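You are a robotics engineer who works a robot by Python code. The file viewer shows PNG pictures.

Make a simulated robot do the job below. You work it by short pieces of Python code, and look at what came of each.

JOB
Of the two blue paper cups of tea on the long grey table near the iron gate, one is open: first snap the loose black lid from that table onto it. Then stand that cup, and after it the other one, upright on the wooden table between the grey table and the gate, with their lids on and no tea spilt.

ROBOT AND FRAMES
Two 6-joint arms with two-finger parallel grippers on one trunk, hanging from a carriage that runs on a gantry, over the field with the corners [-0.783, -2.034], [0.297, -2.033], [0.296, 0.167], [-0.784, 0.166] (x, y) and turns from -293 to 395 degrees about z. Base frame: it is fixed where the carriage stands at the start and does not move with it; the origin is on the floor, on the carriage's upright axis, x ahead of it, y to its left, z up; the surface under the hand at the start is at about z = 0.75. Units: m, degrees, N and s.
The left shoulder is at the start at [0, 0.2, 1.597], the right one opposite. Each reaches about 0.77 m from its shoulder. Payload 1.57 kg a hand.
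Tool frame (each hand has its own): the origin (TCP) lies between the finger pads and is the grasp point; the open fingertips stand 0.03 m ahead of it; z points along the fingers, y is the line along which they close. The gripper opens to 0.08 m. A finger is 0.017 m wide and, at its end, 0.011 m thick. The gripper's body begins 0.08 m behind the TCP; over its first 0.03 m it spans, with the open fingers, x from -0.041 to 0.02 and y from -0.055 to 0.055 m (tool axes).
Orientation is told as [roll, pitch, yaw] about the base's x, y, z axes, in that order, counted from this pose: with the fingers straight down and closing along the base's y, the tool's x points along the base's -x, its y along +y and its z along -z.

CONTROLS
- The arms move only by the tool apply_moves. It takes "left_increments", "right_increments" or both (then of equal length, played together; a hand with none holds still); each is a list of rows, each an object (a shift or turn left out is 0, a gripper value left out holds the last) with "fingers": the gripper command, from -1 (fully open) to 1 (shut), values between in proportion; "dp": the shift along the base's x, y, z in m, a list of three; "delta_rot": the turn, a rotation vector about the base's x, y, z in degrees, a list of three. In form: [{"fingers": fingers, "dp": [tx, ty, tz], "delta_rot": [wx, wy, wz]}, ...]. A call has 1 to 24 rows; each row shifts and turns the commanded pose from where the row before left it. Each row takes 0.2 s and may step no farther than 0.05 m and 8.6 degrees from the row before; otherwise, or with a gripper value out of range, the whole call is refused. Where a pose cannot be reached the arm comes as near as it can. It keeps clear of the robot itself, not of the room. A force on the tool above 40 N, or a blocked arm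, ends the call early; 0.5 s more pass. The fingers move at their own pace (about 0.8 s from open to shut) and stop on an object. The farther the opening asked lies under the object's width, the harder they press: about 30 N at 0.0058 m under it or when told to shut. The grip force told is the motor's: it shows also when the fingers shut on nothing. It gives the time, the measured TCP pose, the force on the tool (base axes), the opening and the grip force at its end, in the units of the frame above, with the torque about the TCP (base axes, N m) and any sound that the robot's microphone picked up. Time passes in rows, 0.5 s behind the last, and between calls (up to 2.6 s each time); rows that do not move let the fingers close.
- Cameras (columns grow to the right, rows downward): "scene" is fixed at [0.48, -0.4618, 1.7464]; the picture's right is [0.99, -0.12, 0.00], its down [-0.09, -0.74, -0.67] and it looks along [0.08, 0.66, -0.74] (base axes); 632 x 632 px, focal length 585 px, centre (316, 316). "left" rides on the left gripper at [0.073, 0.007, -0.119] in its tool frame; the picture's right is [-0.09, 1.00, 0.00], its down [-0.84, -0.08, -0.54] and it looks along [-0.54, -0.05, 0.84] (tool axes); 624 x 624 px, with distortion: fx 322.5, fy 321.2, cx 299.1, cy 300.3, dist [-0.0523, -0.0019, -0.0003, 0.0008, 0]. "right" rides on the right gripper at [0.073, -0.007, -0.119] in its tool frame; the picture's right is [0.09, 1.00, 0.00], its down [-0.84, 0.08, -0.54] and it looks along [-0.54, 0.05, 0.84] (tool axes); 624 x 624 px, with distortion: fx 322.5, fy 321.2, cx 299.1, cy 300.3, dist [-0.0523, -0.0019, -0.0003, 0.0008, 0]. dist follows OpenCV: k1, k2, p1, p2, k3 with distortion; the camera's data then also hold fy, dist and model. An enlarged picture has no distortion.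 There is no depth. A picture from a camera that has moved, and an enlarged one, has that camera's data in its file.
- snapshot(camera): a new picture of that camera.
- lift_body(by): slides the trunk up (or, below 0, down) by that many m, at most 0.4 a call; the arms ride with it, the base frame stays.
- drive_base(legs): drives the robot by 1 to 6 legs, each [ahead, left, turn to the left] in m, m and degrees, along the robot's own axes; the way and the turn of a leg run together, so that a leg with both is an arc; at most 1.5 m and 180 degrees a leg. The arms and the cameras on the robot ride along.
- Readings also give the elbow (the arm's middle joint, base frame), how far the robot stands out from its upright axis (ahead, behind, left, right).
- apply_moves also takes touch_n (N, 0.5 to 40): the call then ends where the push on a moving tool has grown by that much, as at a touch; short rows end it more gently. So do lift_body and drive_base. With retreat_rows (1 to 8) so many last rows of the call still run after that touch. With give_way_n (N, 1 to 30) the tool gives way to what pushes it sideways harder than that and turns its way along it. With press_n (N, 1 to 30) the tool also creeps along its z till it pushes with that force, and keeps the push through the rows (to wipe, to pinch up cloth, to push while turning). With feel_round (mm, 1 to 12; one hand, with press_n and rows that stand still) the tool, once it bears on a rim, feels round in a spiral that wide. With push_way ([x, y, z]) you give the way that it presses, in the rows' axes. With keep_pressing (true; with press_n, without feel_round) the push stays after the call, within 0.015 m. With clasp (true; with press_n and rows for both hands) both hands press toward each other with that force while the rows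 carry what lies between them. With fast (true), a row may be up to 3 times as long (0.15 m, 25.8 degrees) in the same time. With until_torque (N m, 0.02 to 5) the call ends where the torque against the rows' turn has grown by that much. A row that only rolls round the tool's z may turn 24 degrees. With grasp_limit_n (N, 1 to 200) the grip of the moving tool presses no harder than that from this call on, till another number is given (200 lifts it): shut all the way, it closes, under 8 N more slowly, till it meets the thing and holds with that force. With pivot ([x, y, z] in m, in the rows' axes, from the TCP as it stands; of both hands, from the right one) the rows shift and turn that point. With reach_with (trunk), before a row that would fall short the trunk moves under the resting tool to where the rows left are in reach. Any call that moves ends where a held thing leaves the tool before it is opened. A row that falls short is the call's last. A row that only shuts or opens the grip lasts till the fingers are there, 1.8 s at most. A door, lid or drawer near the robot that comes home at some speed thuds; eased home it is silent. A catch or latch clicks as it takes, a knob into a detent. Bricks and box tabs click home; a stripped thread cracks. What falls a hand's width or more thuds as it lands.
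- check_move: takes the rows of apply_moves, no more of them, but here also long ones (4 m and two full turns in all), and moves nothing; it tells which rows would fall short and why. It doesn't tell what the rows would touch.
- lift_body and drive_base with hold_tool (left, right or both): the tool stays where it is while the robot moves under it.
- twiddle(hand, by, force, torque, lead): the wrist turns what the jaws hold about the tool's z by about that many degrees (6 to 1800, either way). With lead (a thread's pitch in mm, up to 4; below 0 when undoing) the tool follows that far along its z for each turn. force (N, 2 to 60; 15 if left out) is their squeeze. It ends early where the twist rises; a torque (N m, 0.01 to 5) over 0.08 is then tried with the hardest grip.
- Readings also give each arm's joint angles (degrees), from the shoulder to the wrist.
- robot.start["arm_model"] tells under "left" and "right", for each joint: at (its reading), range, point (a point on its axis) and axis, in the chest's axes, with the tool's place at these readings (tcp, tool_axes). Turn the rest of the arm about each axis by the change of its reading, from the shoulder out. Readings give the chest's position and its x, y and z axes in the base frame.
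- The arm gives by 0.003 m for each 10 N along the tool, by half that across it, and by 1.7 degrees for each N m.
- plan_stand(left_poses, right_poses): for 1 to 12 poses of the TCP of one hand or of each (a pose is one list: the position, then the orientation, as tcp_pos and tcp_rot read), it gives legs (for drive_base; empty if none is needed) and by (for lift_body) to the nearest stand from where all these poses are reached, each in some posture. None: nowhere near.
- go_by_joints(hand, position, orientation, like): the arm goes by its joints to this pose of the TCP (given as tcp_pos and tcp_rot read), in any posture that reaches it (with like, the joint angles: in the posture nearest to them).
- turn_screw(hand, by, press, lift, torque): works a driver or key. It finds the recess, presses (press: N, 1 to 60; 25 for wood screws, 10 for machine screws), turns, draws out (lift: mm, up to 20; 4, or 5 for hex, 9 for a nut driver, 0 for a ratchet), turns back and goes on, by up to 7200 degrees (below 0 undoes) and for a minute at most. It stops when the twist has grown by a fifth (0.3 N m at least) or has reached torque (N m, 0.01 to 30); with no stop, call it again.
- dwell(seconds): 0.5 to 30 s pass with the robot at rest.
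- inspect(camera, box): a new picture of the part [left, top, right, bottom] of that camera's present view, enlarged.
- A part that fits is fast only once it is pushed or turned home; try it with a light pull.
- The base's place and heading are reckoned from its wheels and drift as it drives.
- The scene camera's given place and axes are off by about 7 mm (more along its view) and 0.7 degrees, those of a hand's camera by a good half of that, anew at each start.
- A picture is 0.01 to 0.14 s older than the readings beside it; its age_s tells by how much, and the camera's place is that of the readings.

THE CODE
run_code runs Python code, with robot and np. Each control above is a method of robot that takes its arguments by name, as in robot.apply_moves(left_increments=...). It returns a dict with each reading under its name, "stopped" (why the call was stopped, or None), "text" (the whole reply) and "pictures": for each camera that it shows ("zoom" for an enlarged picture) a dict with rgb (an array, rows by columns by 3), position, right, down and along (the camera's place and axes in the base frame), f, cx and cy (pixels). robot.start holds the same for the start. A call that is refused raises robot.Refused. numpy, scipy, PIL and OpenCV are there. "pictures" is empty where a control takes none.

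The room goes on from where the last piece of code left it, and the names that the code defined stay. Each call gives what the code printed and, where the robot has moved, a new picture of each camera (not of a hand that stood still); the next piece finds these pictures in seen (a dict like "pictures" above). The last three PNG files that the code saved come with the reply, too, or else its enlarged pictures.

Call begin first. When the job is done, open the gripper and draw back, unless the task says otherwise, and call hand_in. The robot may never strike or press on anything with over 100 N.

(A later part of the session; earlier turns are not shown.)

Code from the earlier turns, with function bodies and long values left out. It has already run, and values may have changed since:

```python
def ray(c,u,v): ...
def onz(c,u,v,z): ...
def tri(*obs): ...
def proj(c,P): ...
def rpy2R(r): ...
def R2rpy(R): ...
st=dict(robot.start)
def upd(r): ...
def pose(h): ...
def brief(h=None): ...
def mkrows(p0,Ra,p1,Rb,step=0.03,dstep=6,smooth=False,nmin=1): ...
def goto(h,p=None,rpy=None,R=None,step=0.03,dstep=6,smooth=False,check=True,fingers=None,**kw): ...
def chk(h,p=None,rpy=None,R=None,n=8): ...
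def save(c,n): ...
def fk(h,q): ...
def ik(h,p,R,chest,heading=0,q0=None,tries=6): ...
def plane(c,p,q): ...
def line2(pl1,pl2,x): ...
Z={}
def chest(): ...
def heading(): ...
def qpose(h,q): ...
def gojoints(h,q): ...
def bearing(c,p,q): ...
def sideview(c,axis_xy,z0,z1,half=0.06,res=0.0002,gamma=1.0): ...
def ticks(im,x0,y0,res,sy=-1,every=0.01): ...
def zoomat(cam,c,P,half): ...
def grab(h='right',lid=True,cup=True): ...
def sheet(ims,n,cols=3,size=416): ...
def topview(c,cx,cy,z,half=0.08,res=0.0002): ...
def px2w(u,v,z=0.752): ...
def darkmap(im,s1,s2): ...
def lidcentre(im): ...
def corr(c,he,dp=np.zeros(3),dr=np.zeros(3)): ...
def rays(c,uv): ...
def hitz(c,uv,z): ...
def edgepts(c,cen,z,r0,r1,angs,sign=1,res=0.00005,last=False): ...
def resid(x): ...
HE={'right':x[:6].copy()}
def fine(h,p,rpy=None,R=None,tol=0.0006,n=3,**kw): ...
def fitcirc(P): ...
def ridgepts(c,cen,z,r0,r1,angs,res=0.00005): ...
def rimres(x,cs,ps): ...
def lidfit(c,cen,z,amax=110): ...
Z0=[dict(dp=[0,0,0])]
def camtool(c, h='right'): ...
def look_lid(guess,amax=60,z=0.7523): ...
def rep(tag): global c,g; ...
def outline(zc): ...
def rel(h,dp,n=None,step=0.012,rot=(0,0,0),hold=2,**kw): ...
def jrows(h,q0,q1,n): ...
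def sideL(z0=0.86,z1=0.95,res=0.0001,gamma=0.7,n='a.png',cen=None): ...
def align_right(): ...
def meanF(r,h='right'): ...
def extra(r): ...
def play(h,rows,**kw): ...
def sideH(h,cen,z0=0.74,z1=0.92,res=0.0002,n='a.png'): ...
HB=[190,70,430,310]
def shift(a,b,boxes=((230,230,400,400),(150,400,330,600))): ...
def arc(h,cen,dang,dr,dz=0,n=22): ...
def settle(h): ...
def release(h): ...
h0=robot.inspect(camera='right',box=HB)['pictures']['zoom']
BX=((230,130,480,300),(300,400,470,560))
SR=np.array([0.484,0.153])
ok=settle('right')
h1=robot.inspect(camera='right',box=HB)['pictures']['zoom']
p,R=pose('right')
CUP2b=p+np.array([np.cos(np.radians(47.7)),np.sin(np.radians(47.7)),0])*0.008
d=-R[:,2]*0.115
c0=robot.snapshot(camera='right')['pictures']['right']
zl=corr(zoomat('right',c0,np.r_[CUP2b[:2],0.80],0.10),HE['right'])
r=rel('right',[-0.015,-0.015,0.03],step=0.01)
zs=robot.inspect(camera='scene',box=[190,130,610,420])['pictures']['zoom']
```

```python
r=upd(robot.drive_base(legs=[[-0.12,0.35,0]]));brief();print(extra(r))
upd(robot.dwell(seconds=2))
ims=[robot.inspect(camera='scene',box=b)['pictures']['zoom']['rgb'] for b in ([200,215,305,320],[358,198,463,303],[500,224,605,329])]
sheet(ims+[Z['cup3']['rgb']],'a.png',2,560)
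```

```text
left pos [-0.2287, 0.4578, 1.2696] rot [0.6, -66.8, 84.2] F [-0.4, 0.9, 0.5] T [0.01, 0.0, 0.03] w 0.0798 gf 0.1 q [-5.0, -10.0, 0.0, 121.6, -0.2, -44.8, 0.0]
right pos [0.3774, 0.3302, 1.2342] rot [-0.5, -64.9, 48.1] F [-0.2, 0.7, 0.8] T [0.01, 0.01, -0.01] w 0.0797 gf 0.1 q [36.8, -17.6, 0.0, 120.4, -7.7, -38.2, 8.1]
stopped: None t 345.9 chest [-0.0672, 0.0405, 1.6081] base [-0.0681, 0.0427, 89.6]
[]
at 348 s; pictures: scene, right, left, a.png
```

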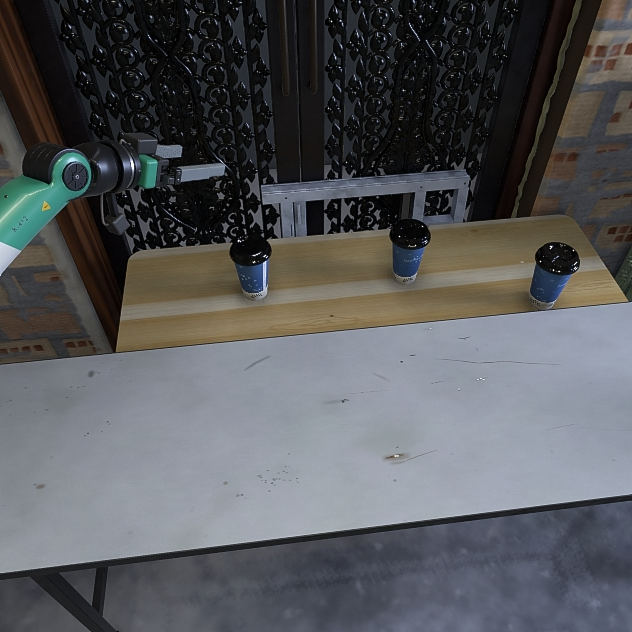

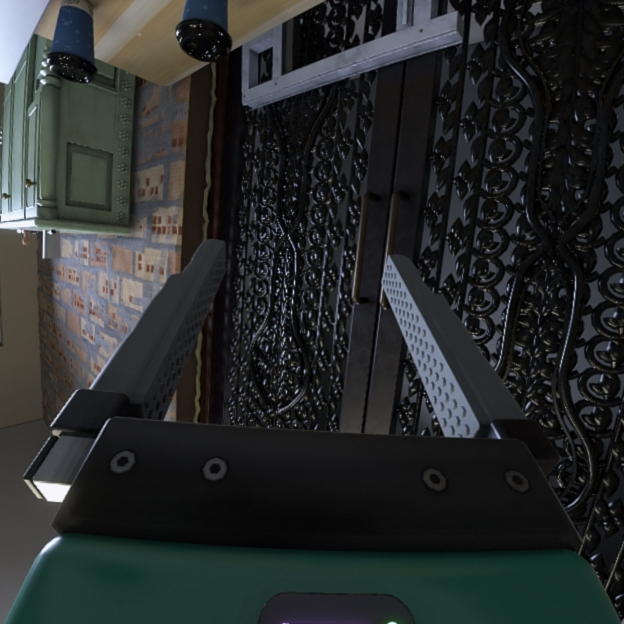

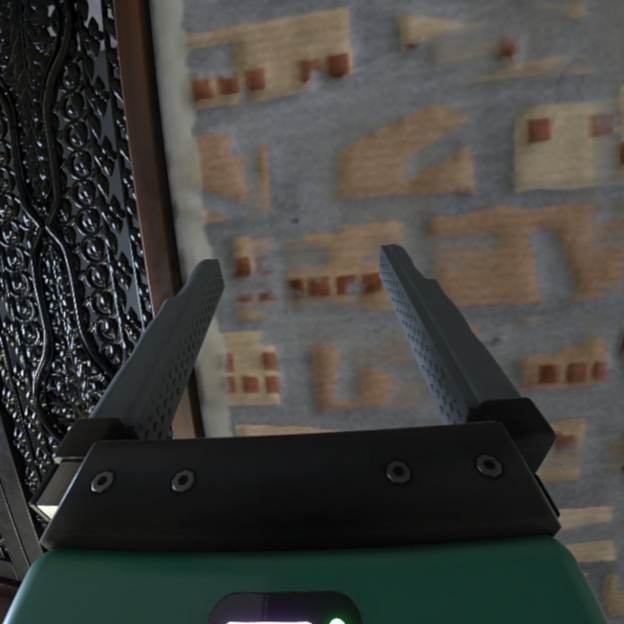

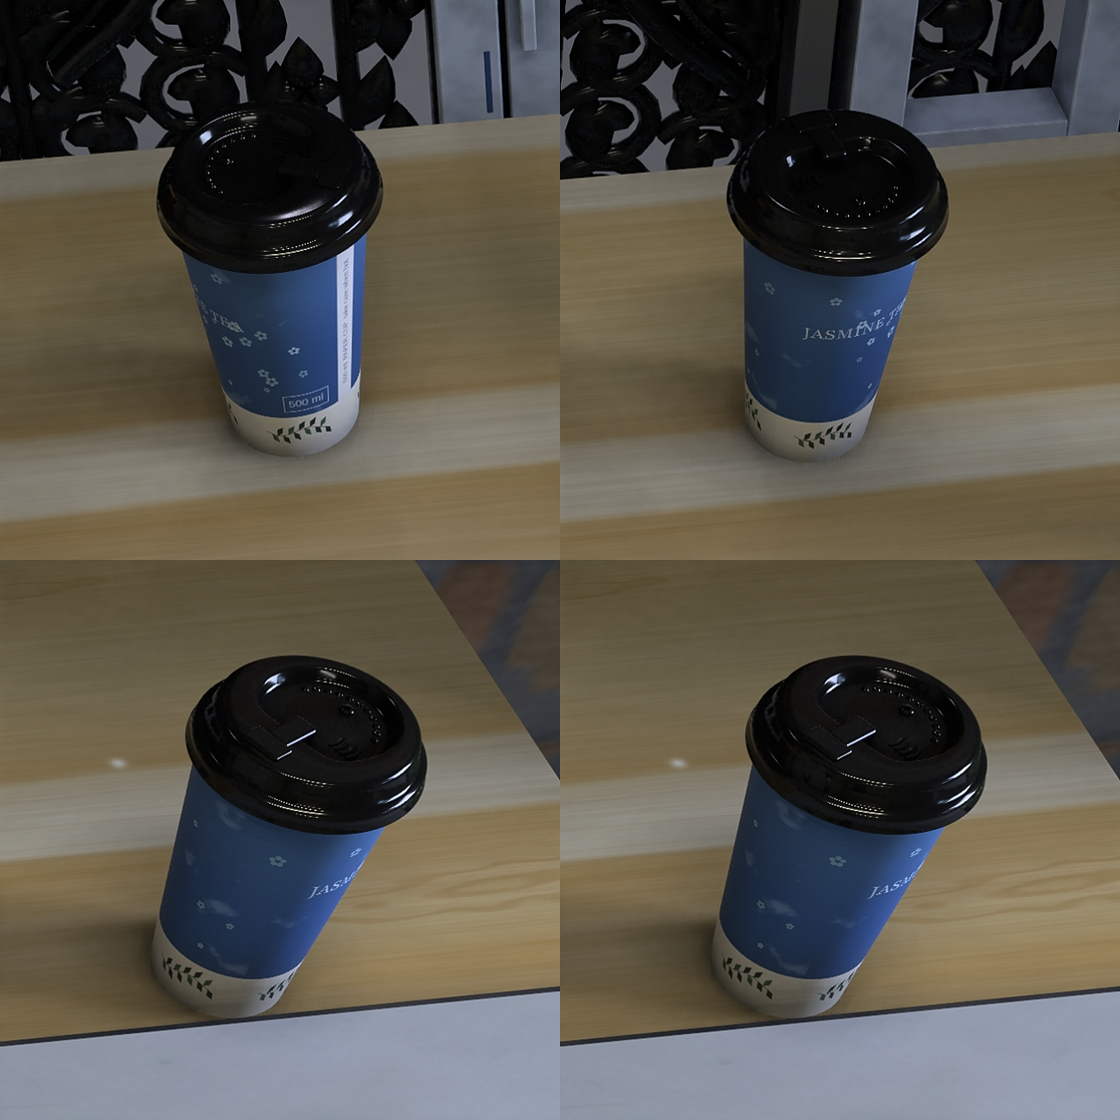

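Request:
hand_in()

```text
Handed in.
```

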